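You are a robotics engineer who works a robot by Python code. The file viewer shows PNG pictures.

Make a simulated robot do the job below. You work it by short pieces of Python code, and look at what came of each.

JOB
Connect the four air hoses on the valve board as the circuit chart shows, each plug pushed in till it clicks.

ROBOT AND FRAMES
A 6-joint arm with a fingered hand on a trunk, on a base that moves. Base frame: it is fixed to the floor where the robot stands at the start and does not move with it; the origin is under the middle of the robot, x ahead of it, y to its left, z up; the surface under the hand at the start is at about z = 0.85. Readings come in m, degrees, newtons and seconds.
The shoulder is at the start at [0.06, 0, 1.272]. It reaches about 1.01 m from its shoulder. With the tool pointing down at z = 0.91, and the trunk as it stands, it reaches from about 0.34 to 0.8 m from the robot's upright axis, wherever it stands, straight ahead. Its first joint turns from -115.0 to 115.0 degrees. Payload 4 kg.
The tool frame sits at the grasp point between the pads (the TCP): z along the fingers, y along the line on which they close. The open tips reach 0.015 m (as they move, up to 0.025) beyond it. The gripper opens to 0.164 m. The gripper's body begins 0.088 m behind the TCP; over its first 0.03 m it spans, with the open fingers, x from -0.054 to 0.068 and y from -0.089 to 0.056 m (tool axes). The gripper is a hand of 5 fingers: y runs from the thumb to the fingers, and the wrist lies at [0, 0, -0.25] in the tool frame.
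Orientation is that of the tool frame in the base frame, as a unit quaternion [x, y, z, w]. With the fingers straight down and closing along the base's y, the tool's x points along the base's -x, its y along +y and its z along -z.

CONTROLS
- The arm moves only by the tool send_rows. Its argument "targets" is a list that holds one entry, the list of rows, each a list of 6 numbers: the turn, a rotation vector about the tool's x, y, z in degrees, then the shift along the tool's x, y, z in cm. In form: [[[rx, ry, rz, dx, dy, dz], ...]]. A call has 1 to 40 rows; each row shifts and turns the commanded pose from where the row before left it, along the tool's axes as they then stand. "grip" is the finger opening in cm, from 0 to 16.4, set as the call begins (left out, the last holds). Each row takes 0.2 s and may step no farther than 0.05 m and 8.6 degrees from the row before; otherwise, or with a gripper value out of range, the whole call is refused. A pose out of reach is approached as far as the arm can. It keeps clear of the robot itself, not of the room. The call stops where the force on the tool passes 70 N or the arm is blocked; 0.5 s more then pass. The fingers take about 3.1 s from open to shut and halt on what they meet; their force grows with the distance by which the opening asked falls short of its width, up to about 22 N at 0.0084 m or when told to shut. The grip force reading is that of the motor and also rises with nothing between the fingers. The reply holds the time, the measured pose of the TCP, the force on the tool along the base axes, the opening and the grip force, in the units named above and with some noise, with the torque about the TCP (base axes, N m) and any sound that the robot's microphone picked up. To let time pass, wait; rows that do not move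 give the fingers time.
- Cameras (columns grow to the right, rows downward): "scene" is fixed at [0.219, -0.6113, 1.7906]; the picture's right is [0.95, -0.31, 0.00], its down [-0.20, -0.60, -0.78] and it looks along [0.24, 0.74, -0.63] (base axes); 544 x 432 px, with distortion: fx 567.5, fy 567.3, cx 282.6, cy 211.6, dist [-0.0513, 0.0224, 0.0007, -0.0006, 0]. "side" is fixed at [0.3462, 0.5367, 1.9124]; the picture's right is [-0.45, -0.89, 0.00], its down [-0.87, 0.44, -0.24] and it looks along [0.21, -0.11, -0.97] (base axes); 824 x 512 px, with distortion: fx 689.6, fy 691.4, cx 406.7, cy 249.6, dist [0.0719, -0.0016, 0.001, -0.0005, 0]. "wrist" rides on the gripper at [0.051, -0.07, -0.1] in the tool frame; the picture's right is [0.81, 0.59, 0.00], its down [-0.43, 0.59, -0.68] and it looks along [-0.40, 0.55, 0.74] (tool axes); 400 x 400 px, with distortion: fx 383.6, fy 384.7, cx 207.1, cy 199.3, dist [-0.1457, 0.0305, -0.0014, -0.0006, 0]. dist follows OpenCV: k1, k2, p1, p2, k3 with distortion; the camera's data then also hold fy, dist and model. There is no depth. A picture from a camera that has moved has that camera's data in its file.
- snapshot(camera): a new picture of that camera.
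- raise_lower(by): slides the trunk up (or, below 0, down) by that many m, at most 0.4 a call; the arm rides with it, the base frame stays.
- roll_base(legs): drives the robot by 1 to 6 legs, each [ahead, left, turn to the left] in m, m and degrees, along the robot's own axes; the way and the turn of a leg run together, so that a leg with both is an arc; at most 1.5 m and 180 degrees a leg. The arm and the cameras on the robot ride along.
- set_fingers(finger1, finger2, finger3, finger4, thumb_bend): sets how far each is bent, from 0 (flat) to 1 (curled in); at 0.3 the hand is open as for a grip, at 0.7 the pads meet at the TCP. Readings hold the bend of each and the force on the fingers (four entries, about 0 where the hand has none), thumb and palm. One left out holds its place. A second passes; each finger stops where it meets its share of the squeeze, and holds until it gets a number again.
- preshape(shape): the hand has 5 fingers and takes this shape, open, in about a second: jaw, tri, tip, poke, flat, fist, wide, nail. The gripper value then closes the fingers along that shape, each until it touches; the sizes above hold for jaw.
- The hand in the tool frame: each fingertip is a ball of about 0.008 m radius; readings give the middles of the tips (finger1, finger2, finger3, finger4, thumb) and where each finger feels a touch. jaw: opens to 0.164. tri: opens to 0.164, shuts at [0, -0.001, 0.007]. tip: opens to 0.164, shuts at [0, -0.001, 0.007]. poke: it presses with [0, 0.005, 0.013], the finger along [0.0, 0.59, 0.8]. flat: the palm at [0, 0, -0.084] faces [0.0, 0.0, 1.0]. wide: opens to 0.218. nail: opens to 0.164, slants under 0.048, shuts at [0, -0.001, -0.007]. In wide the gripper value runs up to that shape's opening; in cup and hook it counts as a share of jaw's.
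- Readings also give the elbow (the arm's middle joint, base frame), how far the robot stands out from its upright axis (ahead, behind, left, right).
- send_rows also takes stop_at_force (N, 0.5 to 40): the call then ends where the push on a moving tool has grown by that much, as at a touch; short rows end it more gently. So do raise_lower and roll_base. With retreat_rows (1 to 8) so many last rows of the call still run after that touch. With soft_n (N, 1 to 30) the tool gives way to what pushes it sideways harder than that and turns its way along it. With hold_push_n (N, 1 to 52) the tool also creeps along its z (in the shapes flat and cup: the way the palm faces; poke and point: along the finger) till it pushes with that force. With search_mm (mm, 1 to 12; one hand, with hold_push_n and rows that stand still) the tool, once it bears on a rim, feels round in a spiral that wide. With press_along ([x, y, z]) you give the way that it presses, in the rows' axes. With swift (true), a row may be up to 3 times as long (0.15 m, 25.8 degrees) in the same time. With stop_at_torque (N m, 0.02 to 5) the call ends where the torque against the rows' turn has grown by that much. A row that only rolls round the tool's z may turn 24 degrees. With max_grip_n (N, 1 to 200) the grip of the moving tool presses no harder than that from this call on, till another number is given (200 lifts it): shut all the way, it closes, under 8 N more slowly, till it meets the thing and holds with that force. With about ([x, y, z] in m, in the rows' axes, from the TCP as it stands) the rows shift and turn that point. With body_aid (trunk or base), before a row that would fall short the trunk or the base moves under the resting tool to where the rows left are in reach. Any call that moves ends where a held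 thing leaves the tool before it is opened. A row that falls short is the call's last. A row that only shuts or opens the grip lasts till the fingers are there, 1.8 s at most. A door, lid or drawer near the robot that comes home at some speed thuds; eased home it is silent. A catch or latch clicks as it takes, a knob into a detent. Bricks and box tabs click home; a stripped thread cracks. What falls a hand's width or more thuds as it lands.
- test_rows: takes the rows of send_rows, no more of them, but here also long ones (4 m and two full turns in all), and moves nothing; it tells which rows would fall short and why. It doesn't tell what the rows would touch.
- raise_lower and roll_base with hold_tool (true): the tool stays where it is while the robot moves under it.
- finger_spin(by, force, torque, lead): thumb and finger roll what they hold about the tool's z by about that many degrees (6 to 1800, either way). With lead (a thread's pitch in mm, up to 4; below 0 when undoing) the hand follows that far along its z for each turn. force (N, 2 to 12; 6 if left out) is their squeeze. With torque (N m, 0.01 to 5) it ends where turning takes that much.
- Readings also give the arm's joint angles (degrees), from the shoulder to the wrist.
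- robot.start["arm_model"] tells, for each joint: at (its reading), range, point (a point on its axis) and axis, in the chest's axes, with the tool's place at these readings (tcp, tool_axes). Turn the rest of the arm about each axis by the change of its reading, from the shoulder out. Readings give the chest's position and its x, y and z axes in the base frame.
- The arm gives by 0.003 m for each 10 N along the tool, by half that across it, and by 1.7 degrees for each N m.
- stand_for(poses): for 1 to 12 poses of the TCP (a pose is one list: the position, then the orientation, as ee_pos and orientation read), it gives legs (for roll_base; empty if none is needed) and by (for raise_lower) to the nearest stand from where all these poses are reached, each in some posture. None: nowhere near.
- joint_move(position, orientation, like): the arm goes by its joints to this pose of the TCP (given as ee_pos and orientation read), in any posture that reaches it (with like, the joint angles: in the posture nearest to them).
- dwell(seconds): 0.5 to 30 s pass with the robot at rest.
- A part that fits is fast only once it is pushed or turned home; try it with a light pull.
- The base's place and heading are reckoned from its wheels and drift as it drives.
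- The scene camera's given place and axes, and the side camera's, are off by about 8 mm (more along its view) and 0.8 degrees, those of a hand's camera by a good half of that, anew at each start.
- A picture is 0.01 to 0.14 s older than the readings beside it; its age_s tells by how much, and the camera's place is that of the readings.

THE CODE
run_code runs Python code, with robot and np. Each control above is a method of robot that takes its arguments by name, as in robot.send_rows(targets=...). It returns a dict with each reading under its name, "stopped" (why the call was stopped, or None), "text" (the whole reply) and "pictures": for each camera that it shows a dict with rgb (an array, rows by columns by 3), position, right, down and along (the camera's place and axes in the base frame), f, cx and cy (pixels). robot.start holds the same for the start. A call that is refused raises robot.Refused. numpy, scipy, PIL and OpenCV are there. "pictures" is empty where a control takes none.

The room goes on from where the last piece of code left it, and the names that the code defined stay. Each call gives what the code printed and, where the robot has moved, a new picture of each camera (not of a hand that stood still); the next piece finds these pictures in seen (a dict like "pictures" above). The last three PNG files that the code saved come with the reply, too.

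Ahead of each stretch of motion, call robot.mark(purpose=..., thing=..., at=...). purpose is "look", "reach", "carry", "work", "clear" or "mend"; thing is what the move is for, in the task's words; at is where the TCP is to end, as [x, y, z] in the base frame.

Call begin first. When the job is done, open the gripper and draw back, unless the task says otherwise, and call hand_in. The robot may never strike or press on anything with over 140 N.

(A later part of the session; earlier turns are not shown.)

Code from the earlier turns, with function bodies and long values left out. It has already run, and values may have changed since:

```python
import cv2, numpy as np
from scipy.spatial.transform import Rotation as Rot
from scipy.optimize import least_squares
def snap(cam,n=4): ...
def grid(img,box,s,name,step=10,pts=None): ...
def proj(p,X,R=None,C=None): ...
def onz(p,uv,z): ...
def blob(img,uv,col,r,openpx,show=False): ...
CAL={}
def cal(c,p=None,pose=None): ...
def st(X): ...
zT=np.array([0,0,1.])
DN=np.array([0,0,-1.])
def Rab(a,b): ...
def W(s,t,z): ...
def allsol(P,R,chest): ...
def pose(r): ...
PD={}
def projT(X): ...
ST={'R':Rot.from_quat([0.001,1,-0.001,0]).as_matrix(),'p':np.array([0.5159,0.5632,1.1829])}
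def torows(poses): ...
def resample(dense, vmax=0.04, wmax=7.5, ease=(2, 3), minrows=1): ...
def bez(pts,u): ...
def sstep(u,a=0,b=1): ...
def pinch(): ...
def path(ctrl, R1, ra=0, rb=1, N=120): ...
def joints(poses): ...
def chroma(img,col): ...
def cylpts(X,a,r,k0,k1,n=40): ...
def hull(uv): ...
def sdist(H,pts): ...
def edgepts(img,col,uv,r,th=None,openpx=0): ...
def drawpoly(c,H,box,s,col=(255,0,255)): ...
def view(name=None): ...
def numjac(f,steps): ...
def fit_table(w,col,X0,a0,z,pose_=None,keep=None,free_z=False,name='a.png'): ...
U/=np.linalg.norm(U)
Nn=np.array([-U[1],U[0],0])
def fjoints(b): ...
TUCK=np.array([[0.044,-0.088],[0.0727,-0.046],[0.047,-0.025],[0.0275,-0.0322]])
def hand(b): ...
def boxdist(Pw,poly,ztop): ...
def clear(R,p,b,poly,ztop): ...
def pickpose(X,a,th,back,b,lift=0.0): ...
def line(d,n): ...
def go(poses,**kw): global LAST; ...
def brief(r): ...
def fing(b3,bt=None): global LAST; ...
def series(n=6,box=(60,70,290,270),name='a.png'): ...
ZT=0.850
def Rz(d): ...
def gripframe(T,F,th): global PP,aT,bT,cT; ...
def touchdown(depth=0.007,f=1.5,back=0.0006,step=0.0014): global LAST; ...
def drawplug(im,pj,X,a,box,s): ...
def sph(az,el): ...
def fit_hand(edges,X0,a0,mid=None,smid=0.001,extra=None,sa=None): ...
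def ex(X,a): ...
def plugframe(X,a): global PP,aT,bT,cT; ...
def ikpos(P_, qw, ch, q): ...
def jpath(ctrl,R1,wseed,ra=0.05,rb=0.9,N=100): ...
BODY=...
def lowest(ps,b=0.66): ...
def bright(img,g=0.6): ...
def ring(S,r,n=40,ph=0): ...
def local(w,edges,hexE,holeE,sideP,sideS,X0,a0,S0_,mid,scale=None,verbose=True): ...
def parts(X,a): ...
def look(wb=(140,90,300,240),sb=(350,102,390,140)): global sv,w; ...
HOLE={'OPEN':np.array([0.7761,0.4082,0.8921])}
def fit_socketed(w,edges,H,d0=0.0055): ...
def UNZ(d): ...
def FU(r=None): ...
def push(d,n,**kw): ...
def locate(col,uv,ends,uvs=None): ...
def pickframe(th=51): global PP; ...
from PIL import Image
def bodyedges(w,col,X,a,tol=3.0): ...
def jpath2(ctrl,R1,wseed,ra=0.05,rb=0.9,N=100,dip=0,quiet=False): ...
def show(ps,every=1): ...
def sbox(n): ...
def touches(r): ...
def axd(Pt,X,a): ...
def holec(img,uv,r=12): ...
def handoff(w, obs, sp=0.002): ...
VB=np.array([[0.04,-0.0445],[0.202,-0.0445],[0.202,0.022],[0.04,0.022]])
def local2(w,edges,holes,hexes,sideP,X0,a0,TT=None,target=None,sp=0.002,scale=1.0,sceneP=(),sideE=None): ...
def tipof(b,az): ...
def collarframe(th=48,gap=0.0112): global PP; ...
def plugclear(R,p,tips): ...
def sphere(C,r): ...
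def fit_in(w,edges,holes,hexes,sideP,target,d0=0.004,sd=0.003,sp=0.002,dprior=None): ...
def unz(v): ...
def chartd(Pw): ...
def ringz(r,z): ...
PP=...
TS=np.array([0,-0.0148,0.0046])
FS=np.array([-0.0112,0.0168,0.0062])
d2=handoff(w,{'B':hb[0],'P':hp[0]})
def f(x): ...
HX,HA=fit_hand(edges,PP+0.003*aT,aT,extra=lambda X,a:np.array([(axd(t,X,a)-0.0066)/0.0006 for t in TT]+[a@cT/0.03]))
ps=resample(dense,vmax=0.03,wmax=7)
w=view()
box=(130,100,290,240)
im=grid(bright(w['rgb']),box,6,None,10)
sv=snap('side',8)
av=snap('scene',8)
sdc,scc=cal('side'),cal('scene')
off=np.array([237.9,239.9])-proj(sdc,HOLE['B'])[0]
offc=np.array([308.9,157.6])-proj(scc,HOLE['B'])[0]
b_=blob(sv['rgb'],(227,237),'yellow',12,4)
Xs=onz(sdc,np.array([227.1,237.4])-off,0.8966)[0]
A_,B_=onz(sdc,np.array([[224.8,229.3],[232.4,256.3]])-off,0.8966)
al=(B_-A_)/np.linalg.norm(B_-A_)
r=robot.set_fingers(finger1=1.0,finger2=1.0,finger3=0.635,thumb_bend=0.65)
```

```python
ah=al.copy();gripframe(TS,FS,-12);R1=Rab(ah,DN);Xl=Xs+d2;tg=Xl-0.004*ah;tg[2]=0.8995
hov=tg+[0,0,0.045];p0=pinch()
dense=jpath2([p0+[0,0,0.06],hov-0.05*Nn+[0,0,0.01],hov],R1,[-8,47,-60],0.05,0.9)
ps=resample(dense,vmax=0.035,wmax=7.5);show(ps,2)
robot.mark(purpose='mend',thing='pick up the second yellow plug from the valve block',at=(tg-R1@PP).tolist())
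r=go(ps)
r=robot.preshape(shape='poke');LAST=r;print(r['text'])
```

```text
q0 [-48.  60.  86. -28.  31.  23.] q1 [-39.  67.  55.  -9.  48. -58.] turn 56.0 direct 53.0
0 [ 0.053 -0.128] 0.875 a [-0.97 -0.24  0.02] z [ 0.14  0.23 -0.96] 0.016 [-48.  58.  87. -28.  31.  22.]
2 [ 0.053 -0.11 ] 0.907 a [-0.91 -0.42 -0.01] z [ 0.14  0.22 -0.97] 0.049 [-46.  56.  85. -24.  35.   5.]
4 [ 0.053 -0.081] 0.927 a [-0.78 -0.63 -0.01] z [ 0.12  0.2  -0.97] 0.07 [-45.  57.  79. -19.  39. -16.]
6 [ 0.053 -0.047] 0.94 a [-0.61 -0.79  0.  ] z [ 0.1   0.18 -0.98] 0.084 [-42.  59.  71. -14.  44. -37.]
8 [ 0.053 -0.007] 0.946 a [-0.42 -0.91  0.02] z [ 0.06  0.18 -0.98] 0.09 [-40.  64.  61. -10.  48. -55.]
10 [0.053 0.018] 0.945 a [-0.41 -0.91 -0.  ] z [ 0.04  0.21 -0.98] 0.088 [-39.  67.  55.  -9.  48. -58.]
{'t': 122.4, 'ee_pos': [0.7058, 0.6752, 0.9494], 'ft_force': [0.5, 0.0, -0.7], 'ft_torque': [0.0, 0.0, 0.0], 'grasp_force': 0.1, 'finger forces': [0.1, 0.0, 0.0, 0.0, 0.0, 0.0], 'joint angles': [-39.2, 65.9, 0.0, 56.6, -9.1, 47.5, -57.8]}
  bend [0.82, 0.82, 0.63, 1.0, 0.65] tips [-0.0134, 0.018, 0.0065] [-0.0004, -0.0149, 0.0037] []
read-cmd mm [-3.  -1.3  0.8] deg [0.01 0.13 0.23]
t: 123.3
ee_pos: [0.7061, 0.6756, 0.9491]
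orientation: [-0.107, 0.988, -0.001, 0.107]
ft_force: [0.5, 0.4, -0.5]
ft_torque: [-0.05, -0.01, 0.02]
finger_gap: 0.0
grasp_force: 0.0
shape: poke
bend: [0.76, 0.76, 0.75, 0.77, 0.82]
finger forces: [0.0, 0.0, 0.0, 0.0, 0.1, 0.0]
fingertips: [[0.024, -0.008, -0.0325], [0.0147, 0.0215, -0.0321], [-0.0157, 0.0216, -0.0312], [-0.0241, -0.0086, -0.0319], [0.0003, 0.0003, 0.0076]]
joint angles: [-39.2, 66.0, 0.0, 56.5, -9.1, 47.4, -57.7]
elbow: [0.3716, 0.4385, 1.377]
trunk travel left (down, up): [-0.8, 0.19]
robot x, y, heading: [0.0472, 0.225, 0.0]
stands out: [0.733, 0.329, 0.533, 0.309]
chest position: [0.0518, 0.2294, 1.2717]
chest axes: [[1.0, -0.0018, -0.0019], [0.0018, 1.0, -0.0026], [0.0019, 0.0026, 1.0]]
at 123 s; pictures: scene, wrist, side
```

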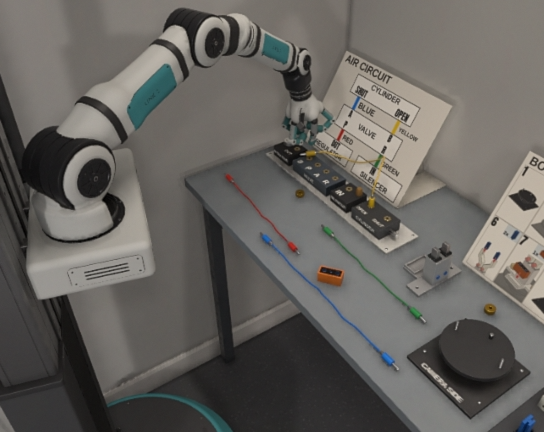

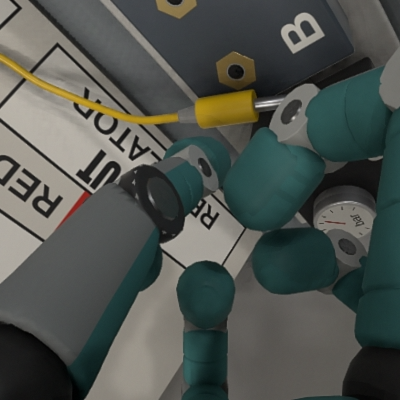

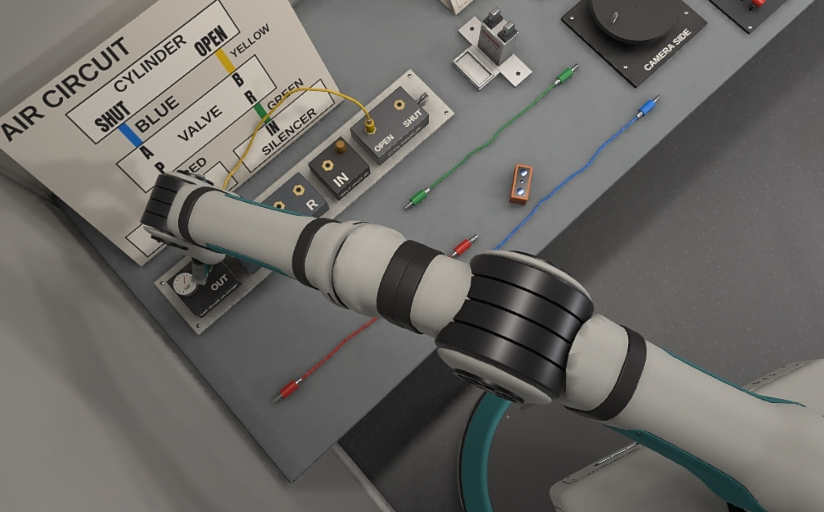

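```python
print(TUCK, robot.start['fingertips'])
def FJ(b):
    J=fjoints(b);J[1:,1]+=np.array([0.001,0.002,0.003]);return J
def hand(b):
    out={}
    for n,az,J in(('f1',-18,FJ(b)),('f2',54,TUCK),('f3',126,TUCK),('f4',198,FJ(b)),('th',-90,FJ(1))):
        d=np.array([np.cos(np.radians(az)),np.sin(np.radians(az)),0]);J3=J[:,:1]*d+J[:,1:]*zT
        out[n]=np.concatenate([np.linspace(J3[i],J3[i+1],10) for i in range(3)])
    return out
def tip14(r,z): return np.array([-r*0.951,-r*0.309,z]),np.array([r*0.951,-r*0.309,z])
ch=np.array(LAST['chest position'])
def sols(P_,R):
    return [q.round().astype(int).tolist() for q in allsol(P_,R,ch) if abs(q[3])<160 and abs(q[4])<79]
for th in (30,):
    gripframe(*tip14(0.018,0.0055),th)
    for n in ['redL','redR','grnL','grnR','bluL','bluR']:
        X=CAL['X'][n].copy();X[2]=0.859;R=Rab(PD[n],DN);p=X-R@PP
        print(n,st(X).round(3),sols(X,R),{k:round(((p+Q@R.T)[:,2].min()-ZT)*1e3,1) for k,Q in hand(0.655).items()} if n=='redL' else '')
    X=W(0.05,-0.122,0.859);print('yel',sols(X,Rab(-U,DN)))
    gripframe(*tip14(0.013,0.003),th)
    for n in HOLE:
        for psi in (-15,0,15):
            R=Rab(DN,Rz(psi)@Nn);print(n,psi,sols(HOLE[n]+[0,0,0.033],R))
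    R=Rab(DN,Nn)
    for h in (0.033,0.016,0.011):
        p=HOLE['B']+[0,0,h]-R@PP;print(h,clear(R,p,0.68,VB,0.8905),'cam',(p+BODY[12:]@R.T)[:,2].min()-ZT,st(p+R@CAL['Cm']))
for th in (-15,-10,-5): gripframe(*tip14(0.018,0.0055),th);print(th,sols(Xl+[0,0,0.003],Rab(ah,DN)))
```

```text
[[ 0.044  -0.088 ]
 [ 0.0727 -0.046 ]
 [ 0.047  -0.025 ]
 [ 0.0275 -0.0322]] [[0.0854, -0.0283, 0.007], [0.0528, 0.0725, 0.0074], [-0.0533, 0.0724, 0.0069], [-0.0852, -0.0281, 0.0069], [-0.0008, -0.0901, 0.0071]]
redL [[-0.027 -0.216]] [[-41, 57, 100, -107, -28, -130], [-41, 57, 100, 73, 28, 50]] {'f1': np.float64(8.0), 'f2': np.float64(13.6), 'f3': np.float64(13.6), 'f4': np.float64(8.0), 'th': np.float64(36.5)}
redR [[ 0.313 -0.233]] [[-33, 55, 105, 134, -41, 151], [-33, 55, 105, -46, 41, -29]] 
grnL [[ 0.317 -0.127]] [[-3, 62, 87, -137, -46, -135], [-3, 62, 87, 43, 46, 45]] 
grnR [[ 0.637 -0.135]] [[2, 64, 82, 127, -37, 118], [2, 64, 82, -53, 37, -62]] 
bluL [[ 0.253 -0.27 ]] [[-7, 51, 117, -118, -34, -158], [-7, 51, 117, 62, 34, 22]] 
bluR [[ 0.693 -0.265]] [[14, 55, 105, 97, -25, 137], [14, 55, 105, -83, 25, -43]] 
yel [[-30, 63, 84, -127, -38, -121], [-30, 63, 84, 53, 38, 59]]
OPEN -15 [[-21, 58, 104, 26, -43, -9], [-21, 58, 104, -154, 43, 171]]
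OPEN 0 [[-15, 57, 106, -2, -43, 1]]
OPEN 15 [[-8, 58, 103, -30, -43, 10], [-8, 58, 103, 150, 43, -170]]
B -15 [[-49, 65, 85, 69, -44, -32], [-49, 65, 85, -111, 44, 148]]
B 0 [[-45, 62, 93, 41, -39, -19], [-45, 62, 93, -139, 39, 161]]
B 15 [[-39, 61, 97, 11, -37, -5]]
OUT -15 [[-54, 69, 76, 78, -45, -41], [-54, 69, 76, -102, 45, 139]]
OUT 0 [[-50, 65, 86, 52, -38, -26], [-50, 65, 86, -128, 38, 154]]
OUT 15 [[-45, 63, 91, 21, -35, -11], [-45, 63, 91, -159, 35, 169]]
P -15 [[-46, 63, 90, 62, -43, -28], [-46, 63, 90, -118, 43, 152]]
P 0 [[-41, 61, 97, 34, -40, -15], [-41, 61, 97, -146, 40, 165]]
P 15 [[-35, 60, 100, 5, -39, -2]]
A -15 [[-42, 62, 94, 56, -43, -23], [-42, 62, 94, -124, 43, 157]]
A 0 [[-37, 59, 100, 27, -41, -11], [-37, 59, 100, -153, 41, 169]]
A 15 [[-30, 59, 102, -1, -40, 0]]
R -15 [[-38, 60, 97, 49, -43, -20], [-38, 60, 97, -131, 43, 160]]
R 0 [[-32, 59, 102, 21, -42, -8], [-32, 59, 102, -159, 42, 172]]
R 15 [[-26, 58, 103, -7, -41, 3]]
IN -15 [[-32, 59, 101, 40, -43, -15], [-32, 59, 101, -140, 43, 165]]
IN 0 [[-25, 58, 105, 12, -43, -4]]
IN 15 [[-19, 58, 104, -16, -43, 6]]
SHUT -15 [[-14, 58, 104, 16, -43, -6]]
SHUT 0 [[-7, 58, 105, -12, -43, 4]]
SHUT 15 [[-1, 59, 101, -39, -43, 15], [-1, 59, 101, 141, 43, -165]]
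0.033 {'f1': 26.4, 'f2': 66.9, 'f3': 66.9, 'f4': 26.4, 'th': 24.5} cam 0.05298190670599057 [[ 0.0122 -0.123 ]]
0.016 {'f1': 9.4, 'f2': 49.9, 'f3': 49.9, 'f4': 9.4, 'th': 7.6} cam 0.03598190670599055 [[ 0.0122 -0.123 ]]
0.011 {'f1': 4.4, 'f2': 44.9, 'f3': 44.9, 'f4': 4.4, 'th': 2.7} cam 0.030981906705990547 [[ 0.0122 -0.123 ]]
-15 [[-40, 74, 49, -15, 48, 57]]
-10 [[-39, 77, 42, -9, 54, 52]]
-5 [[-38, 82, 32, -4, 63, 47]]
at 123 s; pictures: none, as the robot has not moved
```

```python
def brief(r):
    print({k:r.get(k) for k in('t','stopped','ee_pos','ft_force','mean force','ft_torque','grasp_force','finger forces','joint angles') if r.get(k) is not None})
    print('  bend',r['bend'],'tips',r['fingertips'][0],r['fingertips'][3],[(k,r[k]) for k in r if k not in robot.start and k not in('mean force',"joints allow a turn about the tool's z of") and not k.startswith('stopped')])
def touches(r): return [np.array(t,float) for t in (r['touch'][0],r['touch'][3]) if t is not None] if r.get('touch') else []
wpoke=view()
robot.mark(purpose='mend',thing='pick up the second yellow plug from the valve block',at=(Xl+[0,0,0.005]).tolist())
r=robot.set_fingers(finger1=0.64,finger4=0.64,thumb_bend=1.0);LAST=r;brief(r);print(r['fingertips'])
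```

```text
{'t': 124.6, 'ee_pos': [0.7061, 0.6756, 0.949], 'ft_force': [-0.3, 0.6, 0.1], 'mean force': [0.02, 0.02, 0.03], 'ft_torque': [0.0, -0.04, 0.02], 'grasp_force': 0.0, 'finger forces': [0.1, 0.0, 0.1, 0.0, 0.0, 0.1], 'joint angles': [-39.2, 66.0, 0.0, 56.5, -9.1, 47.4, -57.7]}
  bend [0.8, 0.76, 0.75, 0.8, 1.0] tips [0.0114, -0.0028, -0.0251] [-0.0109, -0.0027, -0.0244] []
[[0.0114, -0.0028, -0.0251], [0.0157, 0.0216, -0.0317], [-0.0165, 0.0223, -0.0301], [-0.0109, -0.0027, -0.0244], [0.0002, 0.0288, -0.0397]]
at 125 s; pictures: scene, wrist, side
```

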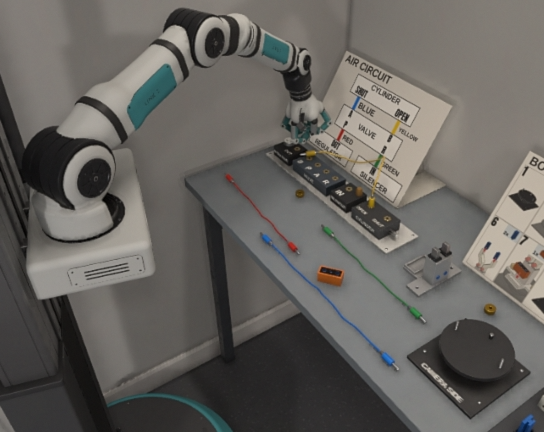

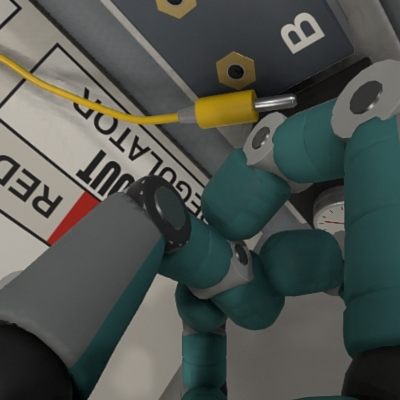

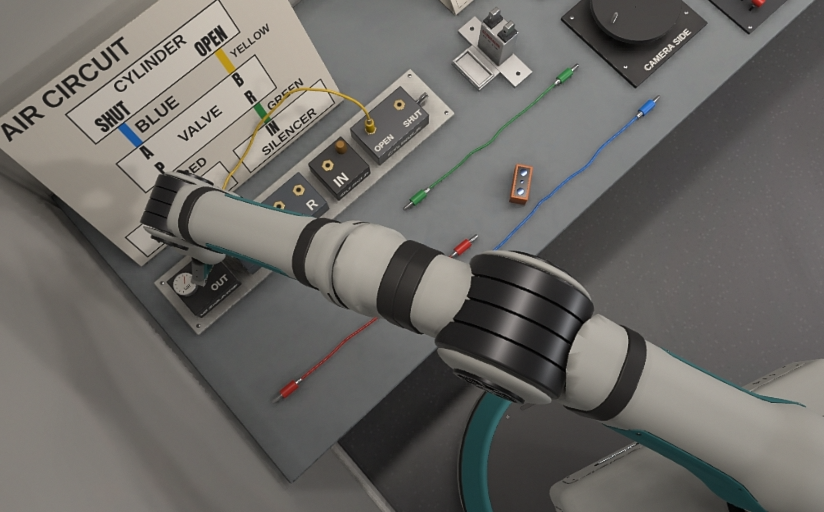

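```python
r=robot.set_fingers(finger1=0.64,finger4=0.64);LAST=r;brief(r);print(r['fingertips'])
```

```text
{'t': 125.9, 'ee_pos': [0.7061, 0.6756, 0.949], 'ft_force': [0.9, 0.1, 0.3], 'mean force': [-0.08, -0.03, -0.08], 'ft_torque': [0.0, 0.05, 0.0], 'grasp_force': 0.1, 'finger forces': [0.0, 0.0, 0.1, 0.1, 0.1, 0.0], 'joint angles': [-39.2, 66.0, 0.0, 56.5, -9.1, 47.4, -57.7]}
  bend [0.76, 0.76, 0.75, 0.77, 0.99] tips [0.0074, -0.0017, -0.0097] [-0.0074, -0.002, -0.0101] []
[[0.0074, -0.0017, -0.0097], [0.0157, 0.0216, -0.0317], [-0.0165, 0.0223, -0.0301], [-0.0074, -0.002, -0.0101], [0.0005, 0.0274, -0.0403]]
at 126 s; pictures: scene, wrist, side
```

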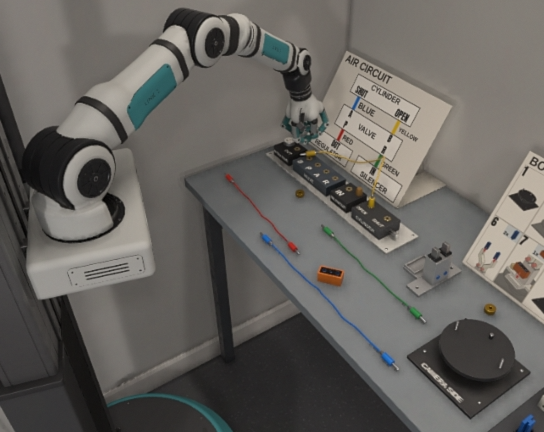

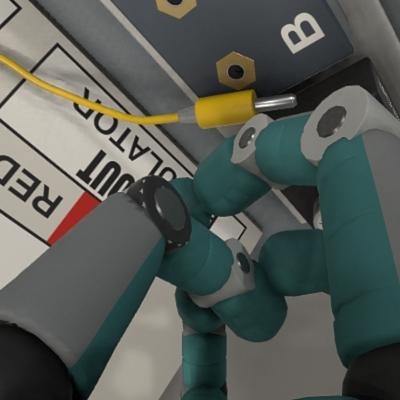

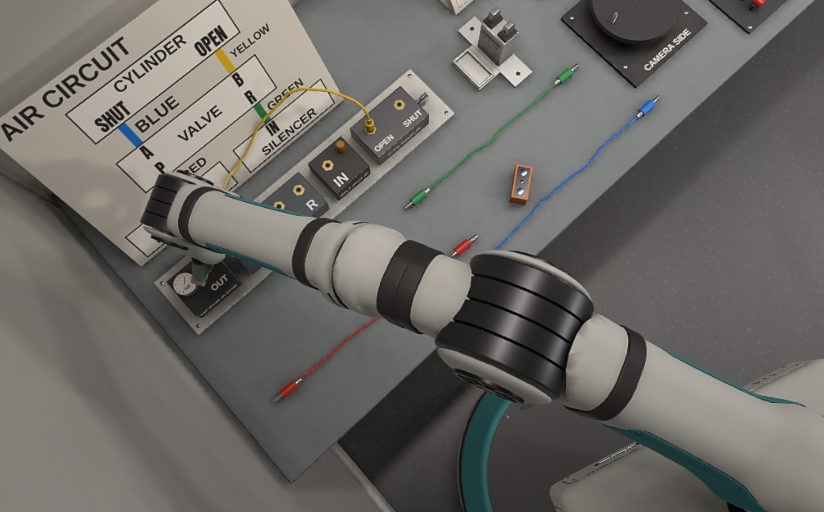

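```python
w=view();c=cal('wrist',w,(w['est'][0],ST['p']))
hb=holec(w['rgb'],(236,72));d3=handoff(w,{'B':hb[0]},sp=0.002)
E=edgepts(w['rgb'],'yellow',(225,110),40);E=E[(E[:,0]>196)&(E[:,1]>88)];E=E[sdist(hull(E),E)<0.7]
box=(160,40,310,150);grid(bright(w['rgb']),box,7,'a.png',10)
gripframe(*tip14(0.019,0.0062),-12);R1=Rab(ah,DN);tg=Xl-0.004*ah;tg[2]=0.8995;hov=tg+[0,0,0.02]
dense=jpath2([hov+[0,0,0.02],hov],R1,[-12,50,55],0.0,0.9);ps=resample(dense,vmax=0.02,wmax=8.2,ease=(1,2));show(ps,3)
```

```text
board shift U,N,z mm [-1.44  2.72  1.76] sd [0.6 0.8 1.7] res [ 0.01 -0.03]
q0 [-39.  67.  55.  -9.  48. -57.] q1 [-39.  74.  46. -11.  53.  53.] turn 110.0 direct 110.0
0 [0.059 0.012] 0.942 a [ 0.96 -0.18  0.21] z [ 0.04  0.21 -0.98] 0.081 [-39.  67.  54.  -9.  48. -54.]
3 [0.057 0.014] 0.94 a [ 0.83 -0.54  0.14] z [ 0.05  0.21 -0.98] 0.079 [-39.  69.  52. -10.  49. -30.]
6 [0.056 0.016] 0.937 a [ 0.57 -0.82  0.07] z [ 0.06  0.21 -0.98] 0.077 [-39.  70.  50. -10.  50.  -7.]
9 [0.054 0.016] 0.934 a [ 0.21 -0.98  0.02] z [ 0.07  0.2  -0.98] 0.074 [-39.  71.  49. -10.  51.  16.]
12 [0.054 0.017] 0.929 a [-0.18 -0.98  0.  ] z [ 0.08  0.2  -0.98] 0.071 [-39.  72.  47. -11.  52.  39.]
15 [0.053 0.018] 0.919 a [-0.41 -0.91 -0.  ] z [ 0.08  0.19 -0.98] 0.062 [-39.  74.  46. -11.  53.  53.]
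at 126 s; pictures: a.png
```

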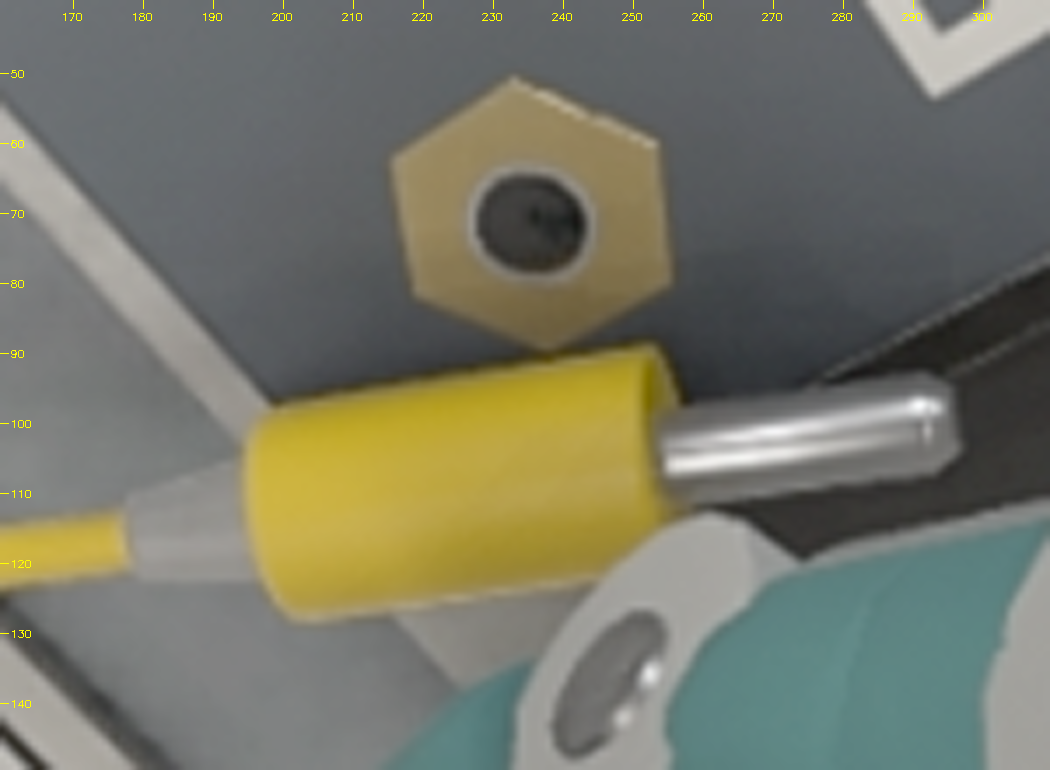

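```python
edges={'body':np.array([(194.5,107),(196,100.5),(200,97.5),(215,94.8),(235,91.3),(252,88.6),(255,92),(196,119),(199,125.5),(204,128.2),(220,126),(240,123)]),'nose':np.array([(260,97.5),(275,95),(290,92.6),(295,95),(296.7,103),(291,107.6),(275,109.7),(263,111.2)]),'collar':np.array([(178,110.7),(186,107.7),(179,122.5),(190,122.3)])}
def fit_free(w,edges,X0,a0,sX=0.003,sa=0.2):
    c=cal('wrist',w,(w['est'][0],w['cmd'][1]))
    def f(x):
        X=x[:3];a=sph(x[3],x[4]);P_=parts(X,a)
        return np.concatenate([sdist(hull(proj(c,P_[n])),np.array(E_,float))/0.6 for n,E_ in edges.items()]+[(X-X0)/sX,(a-a0)/sa])
    s=least_squares(f,np.r_[X0,np.arctan2(a0[1],a0[0]),np.arcsin(a0[2])],x_scale=[1e-3]*3+[.02]*2,loss='soft_l1',jac=numjac(f,[1e-4]*3+[3e-3]*2))
    X,a=s.x[:3],sph(s.x[3],s.x[4]);print('moved',unz(X-X0),'a',np.round([a@U,a@Nn,a[2]],3),'res',np.abs(s.fun).mean().round(2));return X,a
X2,a2=fit_free(w,edges,Xs+d3,al);print(unz(X2-HOLE['B']-d3))
r=go(ps+[ps[-1]]);print(r['fingertips'])
w=view();c=cal('wrist',w,(w['est'][0],ST['p']));box=(60,20,300,240);im=grid(bright(w['rgb']),box,4,None,10);drawplug(im,lambda Q:proj(c,Q),X2,a2,box,4);Image.fromarray(im).save('a.png')
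```

```text
moved [-0.8 -0.8  1.5] a [-0.412 -0.91  -0.045] res 0.44
[-10.2  11.5   6.1]
{'t': 129.5, 'ee_pos': [0.7171, 0.6758, 0.9263], 'ft_force': [-0.4, -0.5, 0.7], 'ft_torque': [-0.04, 0.01, 0.02], 'grasp_force': 0.0, 'finger forces': [0.0, 0.0, 0.0, 0.0, 0.0, 0.0], 'joint angles': [-39.3, 72.3, 0.0, 47.6, -10.9, 52.1, 52.5]}
  bend [0.64, 0.76, 0.75, 0.64, 1.0] tips [0.0196, -0.006, 0.0061] [-0.0184, -0.0063, 0.0061] []
read-cmd mm [-2.4 -2.4 -0.5] deg [-0.05  0.13  0.37]
[[0.0196, -0.006, 0.0061], [0.0157, 0.0216, -0.0317], [-0.0165, 0.0223, -0.0301], [-0.0184, -0.0063, 0.0061], [0.0005, 0.0274, -0.0403]]
at 130 s; pictures: scene, wrist, side, a.png
```

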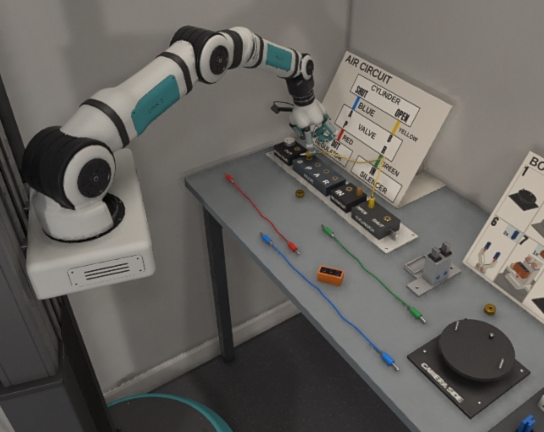

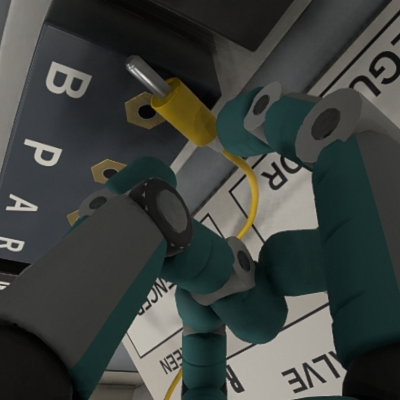

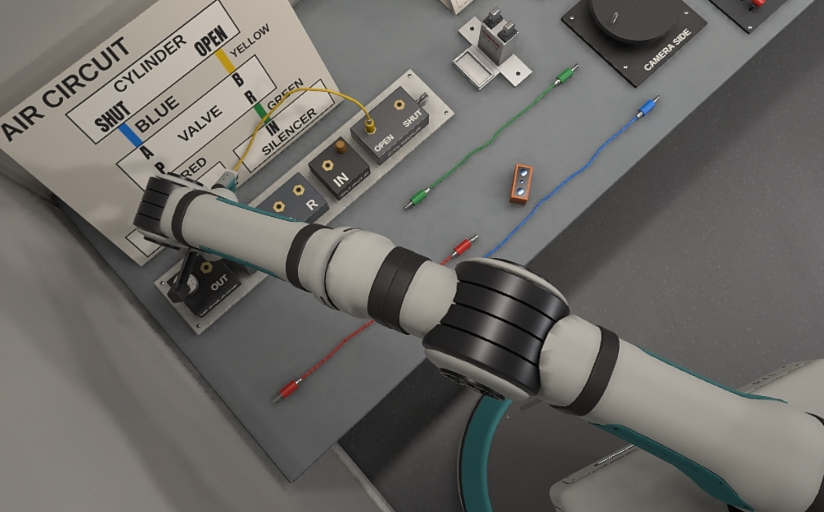

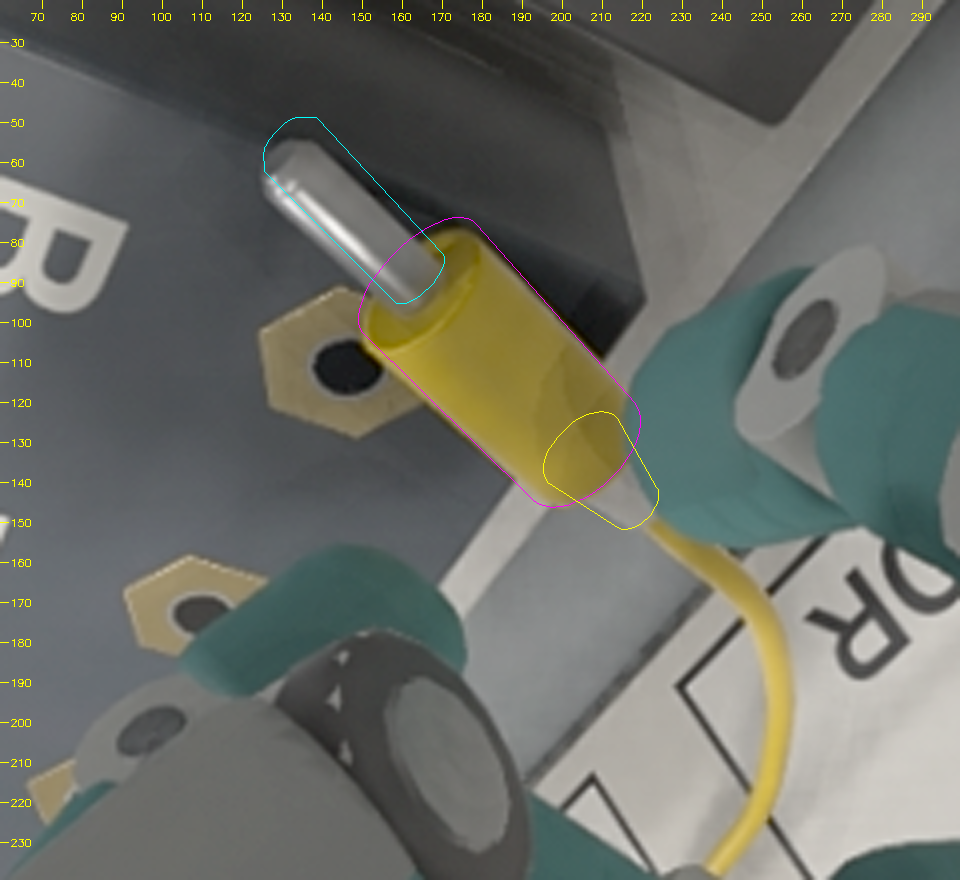

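```python
d4=handoff(w,{'B':np.array([146.7,111.2]),'P':np.array([110.3,173])},sp=0.002)
edges={'body':[(150.5,103),(152,96),(172,76.5),(178,77.5),(190,90.5),(203,105),(213,116.5),(153,108.5),(165,119.5),(180,133),(193,144),(198,146)],'nose':[(126,61),(128,55.5),(135,54),(140,56),(152,68),(162,78.5),(127,67),(137,77),(148,88)],'collar':[(206,146),(214,150.5),(219,152)]}
X2,a2=fit_free(w,edges,X2-d3+d4,a2,sX=0.001,sa=0.05);print(unz(X2-HOLE['B']-d4))
ah=a2.copy();ah[2]=0;ah/=np.linalg.norm(ah)
gripframe(np.array([-0.0187,-0.0061,0.0061]),np.array([0.0193,-0.0061,0.0061]),-12);R1=Rab(ah,DN)
tg=X2-0.002*ah;tg[2]=HOLE['B'][2]+d4[2]+0.0083
print(unz(tg-X2),[unz(tg-R1@PP+R1@np.array(t)-HOLE['B']-d4) for t in (LAST['fingertips'][0],LAST['fingertips'][3])])
```

```text
board shift U,N,z mm [ 0.44  4.04 -0.62] sd [0.4 0.5 0.7] res [-0.37 -0.31  0.4   0.34]
moved [0.2 0.2 0.3] a [-0.38  -0.923 -0.054] res 0.72
[-10.   11.7   6.4]
[0.8 1.8 1.9] [array([-27.1,  21. ,   8.3]), array([7.9, 6.3, 8.3])]
at 130 s; pictures: none, as the robot has not moved
```

```python
Rr=Rot.from_rotvec(np.radians(4)*ah).as_matrix()
if (Rr@R1@np.array([1,0,0]))[2]>0: Rr=Rr.T
R1=Rr@R1;tg=X2-0.002*ah;tg[2]=HOLE['B'][2]+d4[2]+0.0073
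print([unz(tg-R1@PP+R1@np.array(t)-HOLE['B']-d4) for t in (LAST['fingertips'][0],LAST['fingertips'][3])])
ps=resample(path([np.r_[tg[:2],tg[2]+0.013],tg],R1,0,0.6),vmax=0.007,ease=(1,2))
robot.mark(purpose='mend',thing='pick up the second yellow plug from the valve block',at=ps[-1][1].tolist())
r=go(ps+[ps[-1]],max_grip_n=9)
HX,HA=ST['R'].T@(X2-ST['p']),ST['R'].T@a2
def wl(box=(100,50,280,230),s=5,name='a.png',draw=True):
    global w
    w=view();im=grid(bright(w['rgb']),box,s,None,10)
    if draw: drawplug(im,projT,HX,HA,box,s)
    Image.fromarray(im).save(name)
wl()
```

```text
[array([-27.1,  21. ,   6. ]), array([7.9, 6.3, 8.6])]
{'t': 131.2, 'ee_pos': [0.7175, 0.6792, 0.9076], 'ft_force': [-1.4, -0.6, 3.9], 'ft_torque': [-0.06, 0.01, 0.0], 'grasp_force': 1.3, 'finger forces': [0.0, 0.1, 0.0, 3.5, 0.1, 0.0], 'joint angles': [-40.4, 78.4, 0.0, 38.9, -13.6, 57.7, 52.5]}
  bend [0.64, 0.76, 0.75, 0.65, 1.0] tips [0.0196, -0.006, 0.0061] [-0.0184, -0.0063, 0.0061] [('touch', [None, None, None, [-0.0159, -0.0098, 0.0146], None])]
read-cmd mm [-1.7  0.5  1.7] deg [-0.05 -0.15  0.24]
at 131 s; pictures: scene, wrist, side, a.png
```

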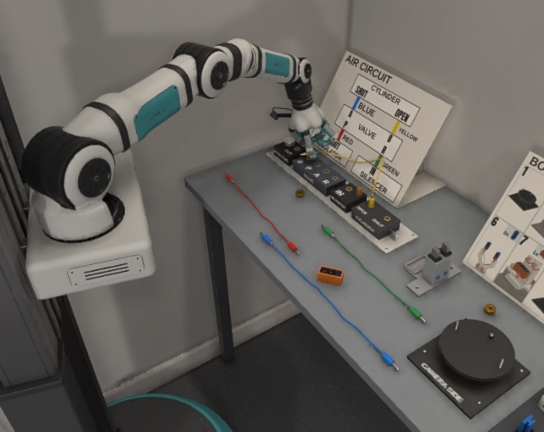

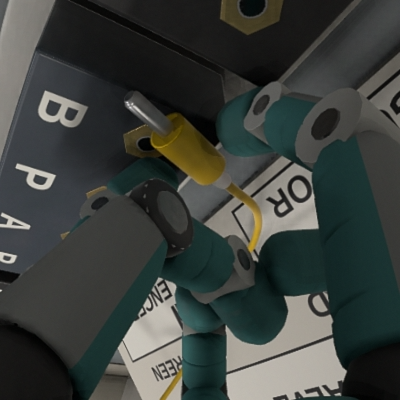

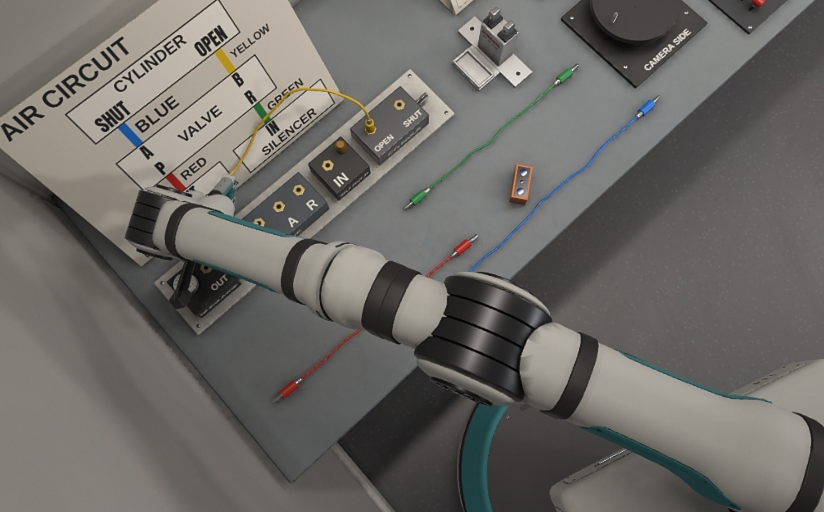

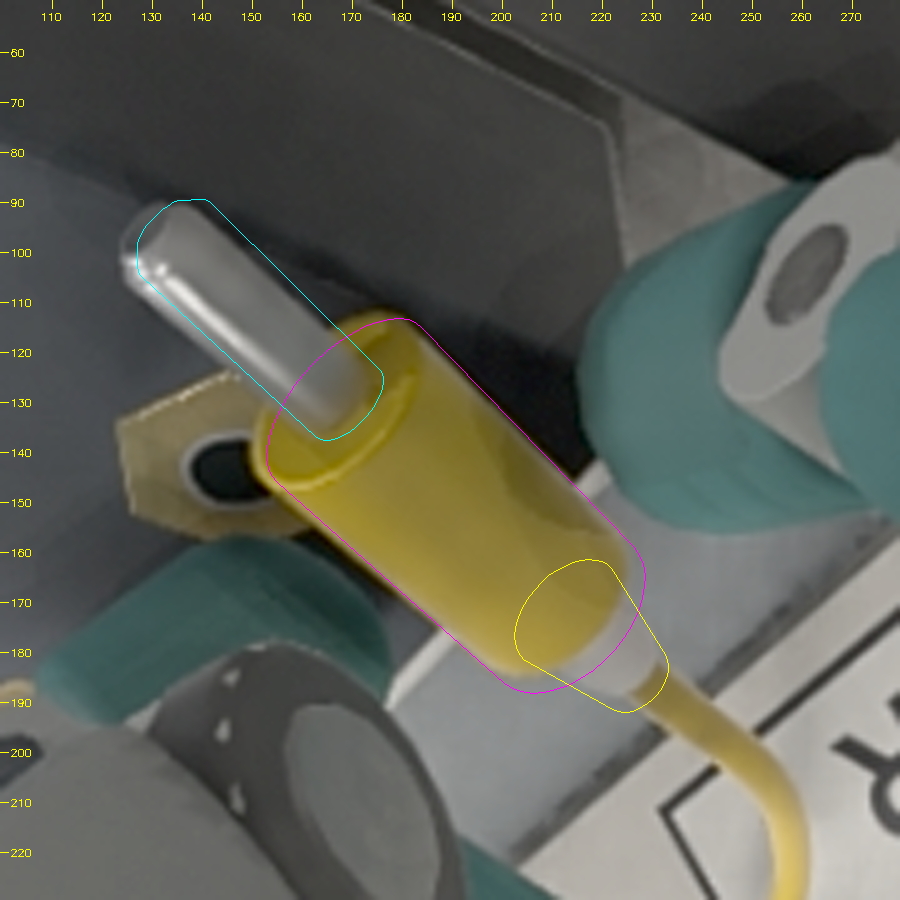

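```python
r=go(line([0,0,0.0013],1))
r=robot.set_fingers(finger1=0.72,finger4=0.72);LAST=r;brief(r);print(FU(r))
wl()
```

```text
{'t': 131.9, 'ee_pos': [0.7189, 0.6784, 0.909], 'ft_force': [0.0, 0.2, 2.3], 'ft_torque': [-0.04, 0.05, -0.02], 'grasp_force': 0.9, 'finger forces': [0.0, 0.0, 0.0, 2.3, 0.0, 0.0], 'joint angles': [-40.4, 78.1, 0.0, 39.3, -13.6, 57.5, 52.5]}
  bend [0.64, 0.76, 0.75, 0.64, 1.0] tips [0.0196, -0.006, 0.0061] [-0.0185, -0.0061, 0.0068] [('touch', [None, None, None, [-0.016, -0.0099, 0.0158], None])]
read-cmd mm [-0.3 -0.3  1.8] deg [-0.05 -0.15  0.24]
{'t': 133.2, 'ee_pos': [0.7167, 0.6788, 0.9091], 'ft_force': [-1.7, 1.1, 2.7], 'mean force': [-0.7, 0.12, 2.09], 'ft_torque': [0.05, 0.03, 0.05], 'grasp_force': 1.4, 'finger forces': [3.2, 0.1, 0.1, 0.4, 0.0, 0.0], 'joint angles': [-40.4, 78.0, 0.0, 39.4, -13.5, 57.5, 52.5]}
  bend [0.66, 0.76, 0.75, 0.65, 1.0] tips [0.0141, -0.0057, 0.0084] [-0.017, -0.0045, 0.0066] [('touch', [[0.013, -0.0051, 0.0156], None, None, [-0.014, -0.0098, 0.0171], None])]
[-0.3 -0.6  2.1]
at 133 s; pictures: scene, wrist, side, a.png
```

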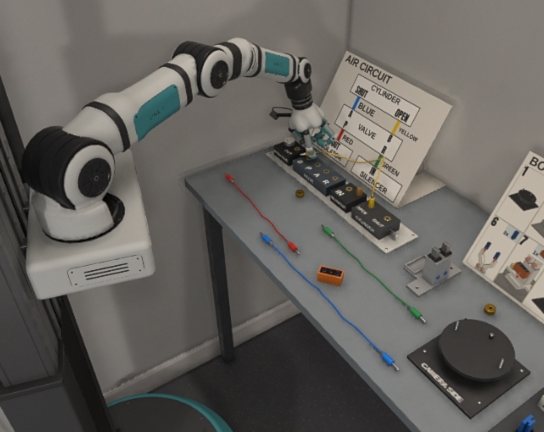

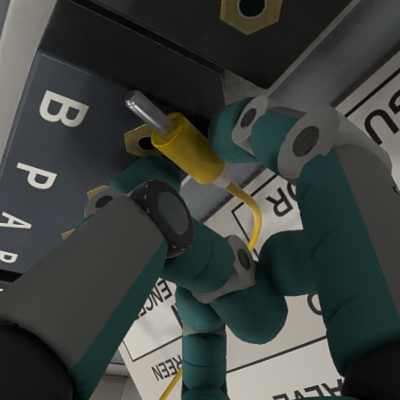

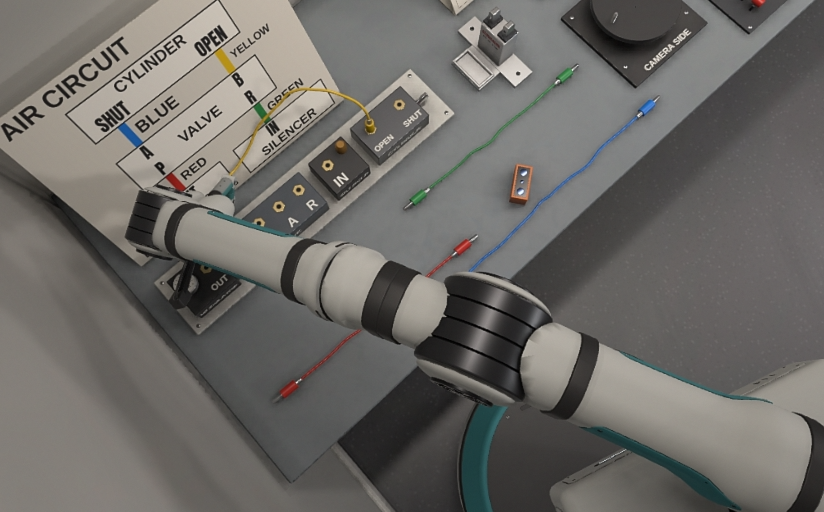

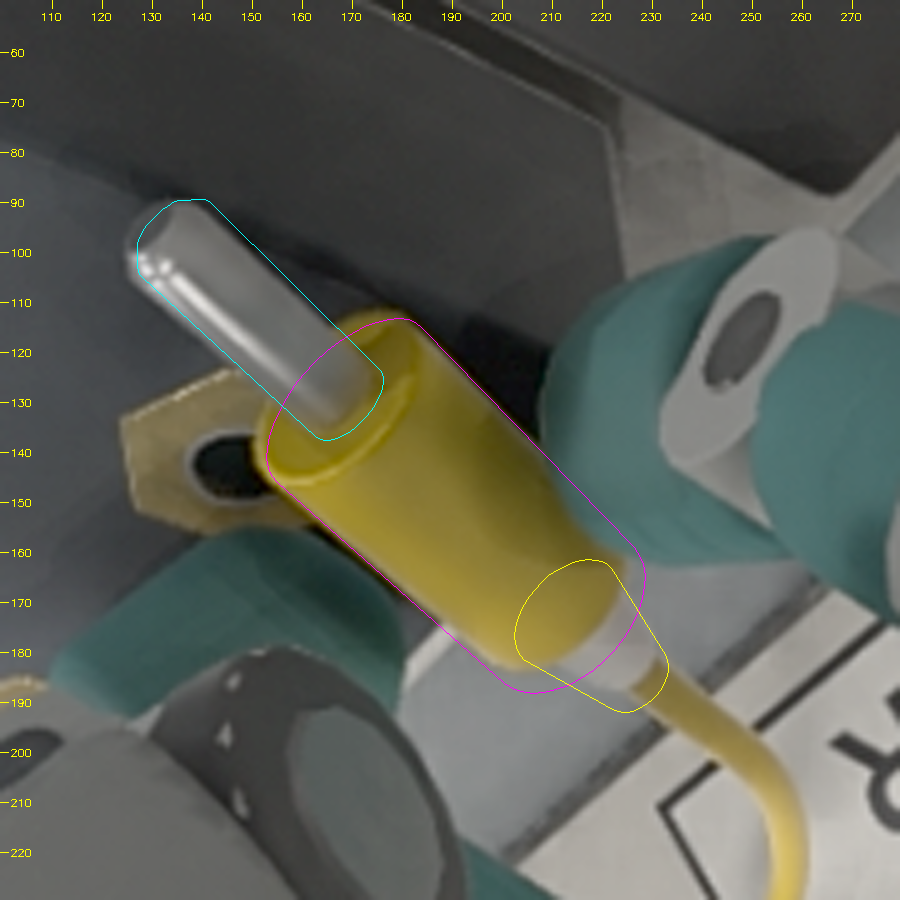

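```python
r=go(line([0,0,0.0012],1))
r=robot.set_fingers(finger1=0.72,finger4=0.72);LAST=r;brief(r);print(FU(r),HX)
wl()
```

```text
{'t': 134.0, 'stopped': 'stopped in row 1: the held thing left the tool; the commanded pose is now the measured one', 'ee_pos': [0.7165, 0.6787, 0.9092], 'ft_force': [-0.7, 0.9, 1.8], 'ft_torque': [0.01, 0.03, -0.04], 'grasp_force': 0.8, 'finger forces': [2.7, 0.0, 0.0, 0.0, 0.0, 0.0], 'joint angles': [-40.4, 77.9, 0.0, 39.7, -13.5, 57.3, 52.5]}
  bend [0.66, 0.76, 0.75, 0.66, 1.0] tips [0.0142, -0.0035, 0.0075] [-0.0158, -0.005, 0.0076] [('touch', [[0.0122, -0.004, 0.0163], None, None, None, None])]
read-cmd mm [-2.7  0.   0.9] deg [ 0.04 -0.08  0.24]
{'t': 135.0, 'ee_pos': [0.7172, 0.6797, 0.9101], 'ft_force': [-0.8, 0.6, 3.9], 'mean force': [-1.04, 1.07, 2.72], 'ft_torque': [0.01, 0.05, -0.03], 'grasp_force': 3.3, 'finger forces': [2.8, 0.0, 0.1, 3.5, 0.0, 0.0], 'joint angles': [-40.4, 77.8, 0.0, 39.6, -13.5, 57.4, 52.5]}
  bend [0.65, 0.76, 0.75, 0.67, 1.0] tips [0.014, -0.0038, 0.0086] [-0.0123, -0.0044, 0.0073] [('touch', [[0.0113, -0.0037, 0.0128], None, None, [-0.0074, -0.0063, 0.013], None])]
[-1.3 -0.7  2.7] [ 0.0004 -0.0082  0.0066]
at 135 s; pictures: scene, wrist, side, a.png
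```

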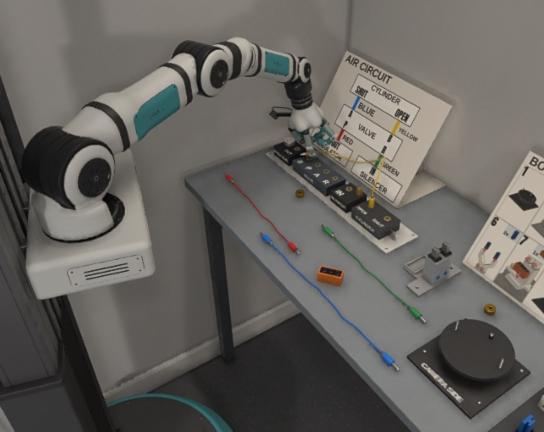

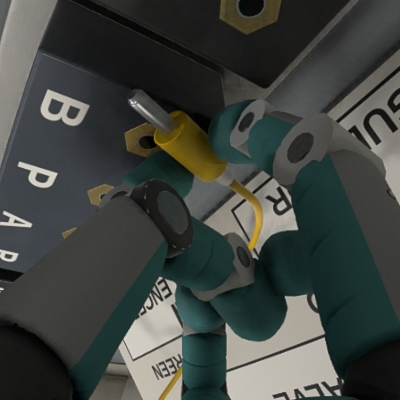

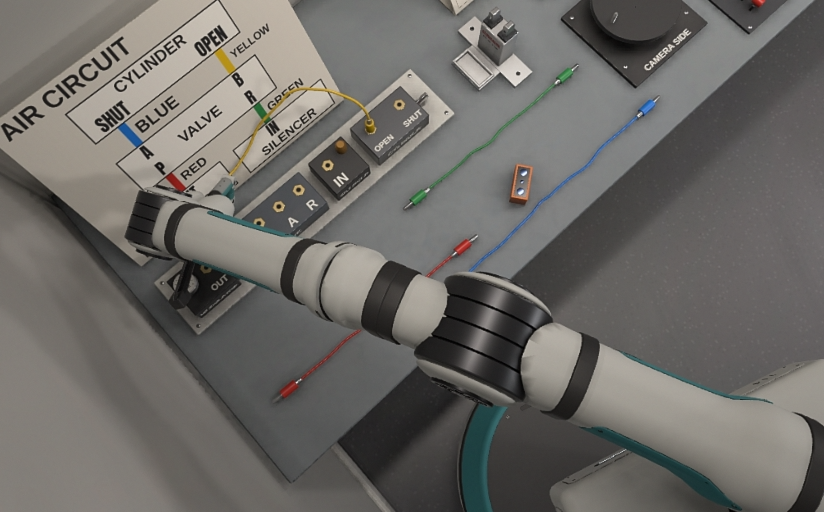

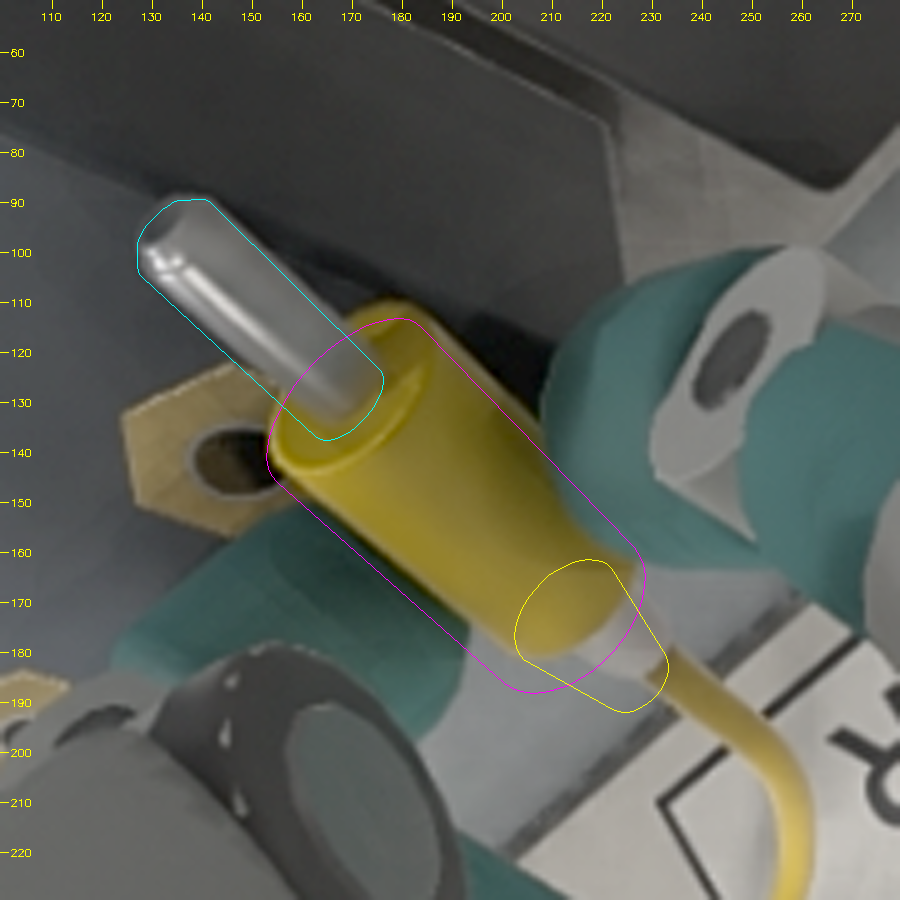

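```python
_go=go
def go(poses,**kw):
    r=_go(poses,**kw)
    if r['stopped'] and 'measured one' in r['stopped']: ST['R'],ST['p']=pose(r)
    return r
ST['p']=np.array([0.7165,0.6787,0.9092])
ps=line([0,0,0.010],4)
robot.mark(purpose='mend',thing='lift the second yellow plug off the valve block',at=ps[-1][1].tolist())
r=go(ps+[ps[-1]]*2);print(FU(r))
wl()
```

```text
{'t': 136.3, 'ee_pos': [0.7173, 0.6792, 0.9197], 'ft_force': [0.2, -1.1, -0.9], 'mean force': [-0.33, -0.28, -0.73], 'ft_torque': [0.02, 0.0, 0.0], 'grasp_force': 1.6, 'finger forces': [1.2, 0.0, 0.0, 1.2, 0.1, 0.0], 'joint angles': [-40.4, 76.5, 0.0, 40.7, -13.5, 57.7, 52.5]}
  bend [0.66, 0.76, 0.75, 0.66, 1.0] tips [0.014, -0.0038, 0.0086] [-0.0133, -0.0044, 0.0085] [('touch', [[0.007, -0.0036, 0.0101], None, None, [-0.0064, -0.0048, 0.0084], None])]
read-cmd mm [0.8 0.5 0.5] deg [-0.05 -0.15  0.24]
[ 0.2 -0.4 -0.7]
at 136 s; pictures: scene, wrist, side, a.png
```

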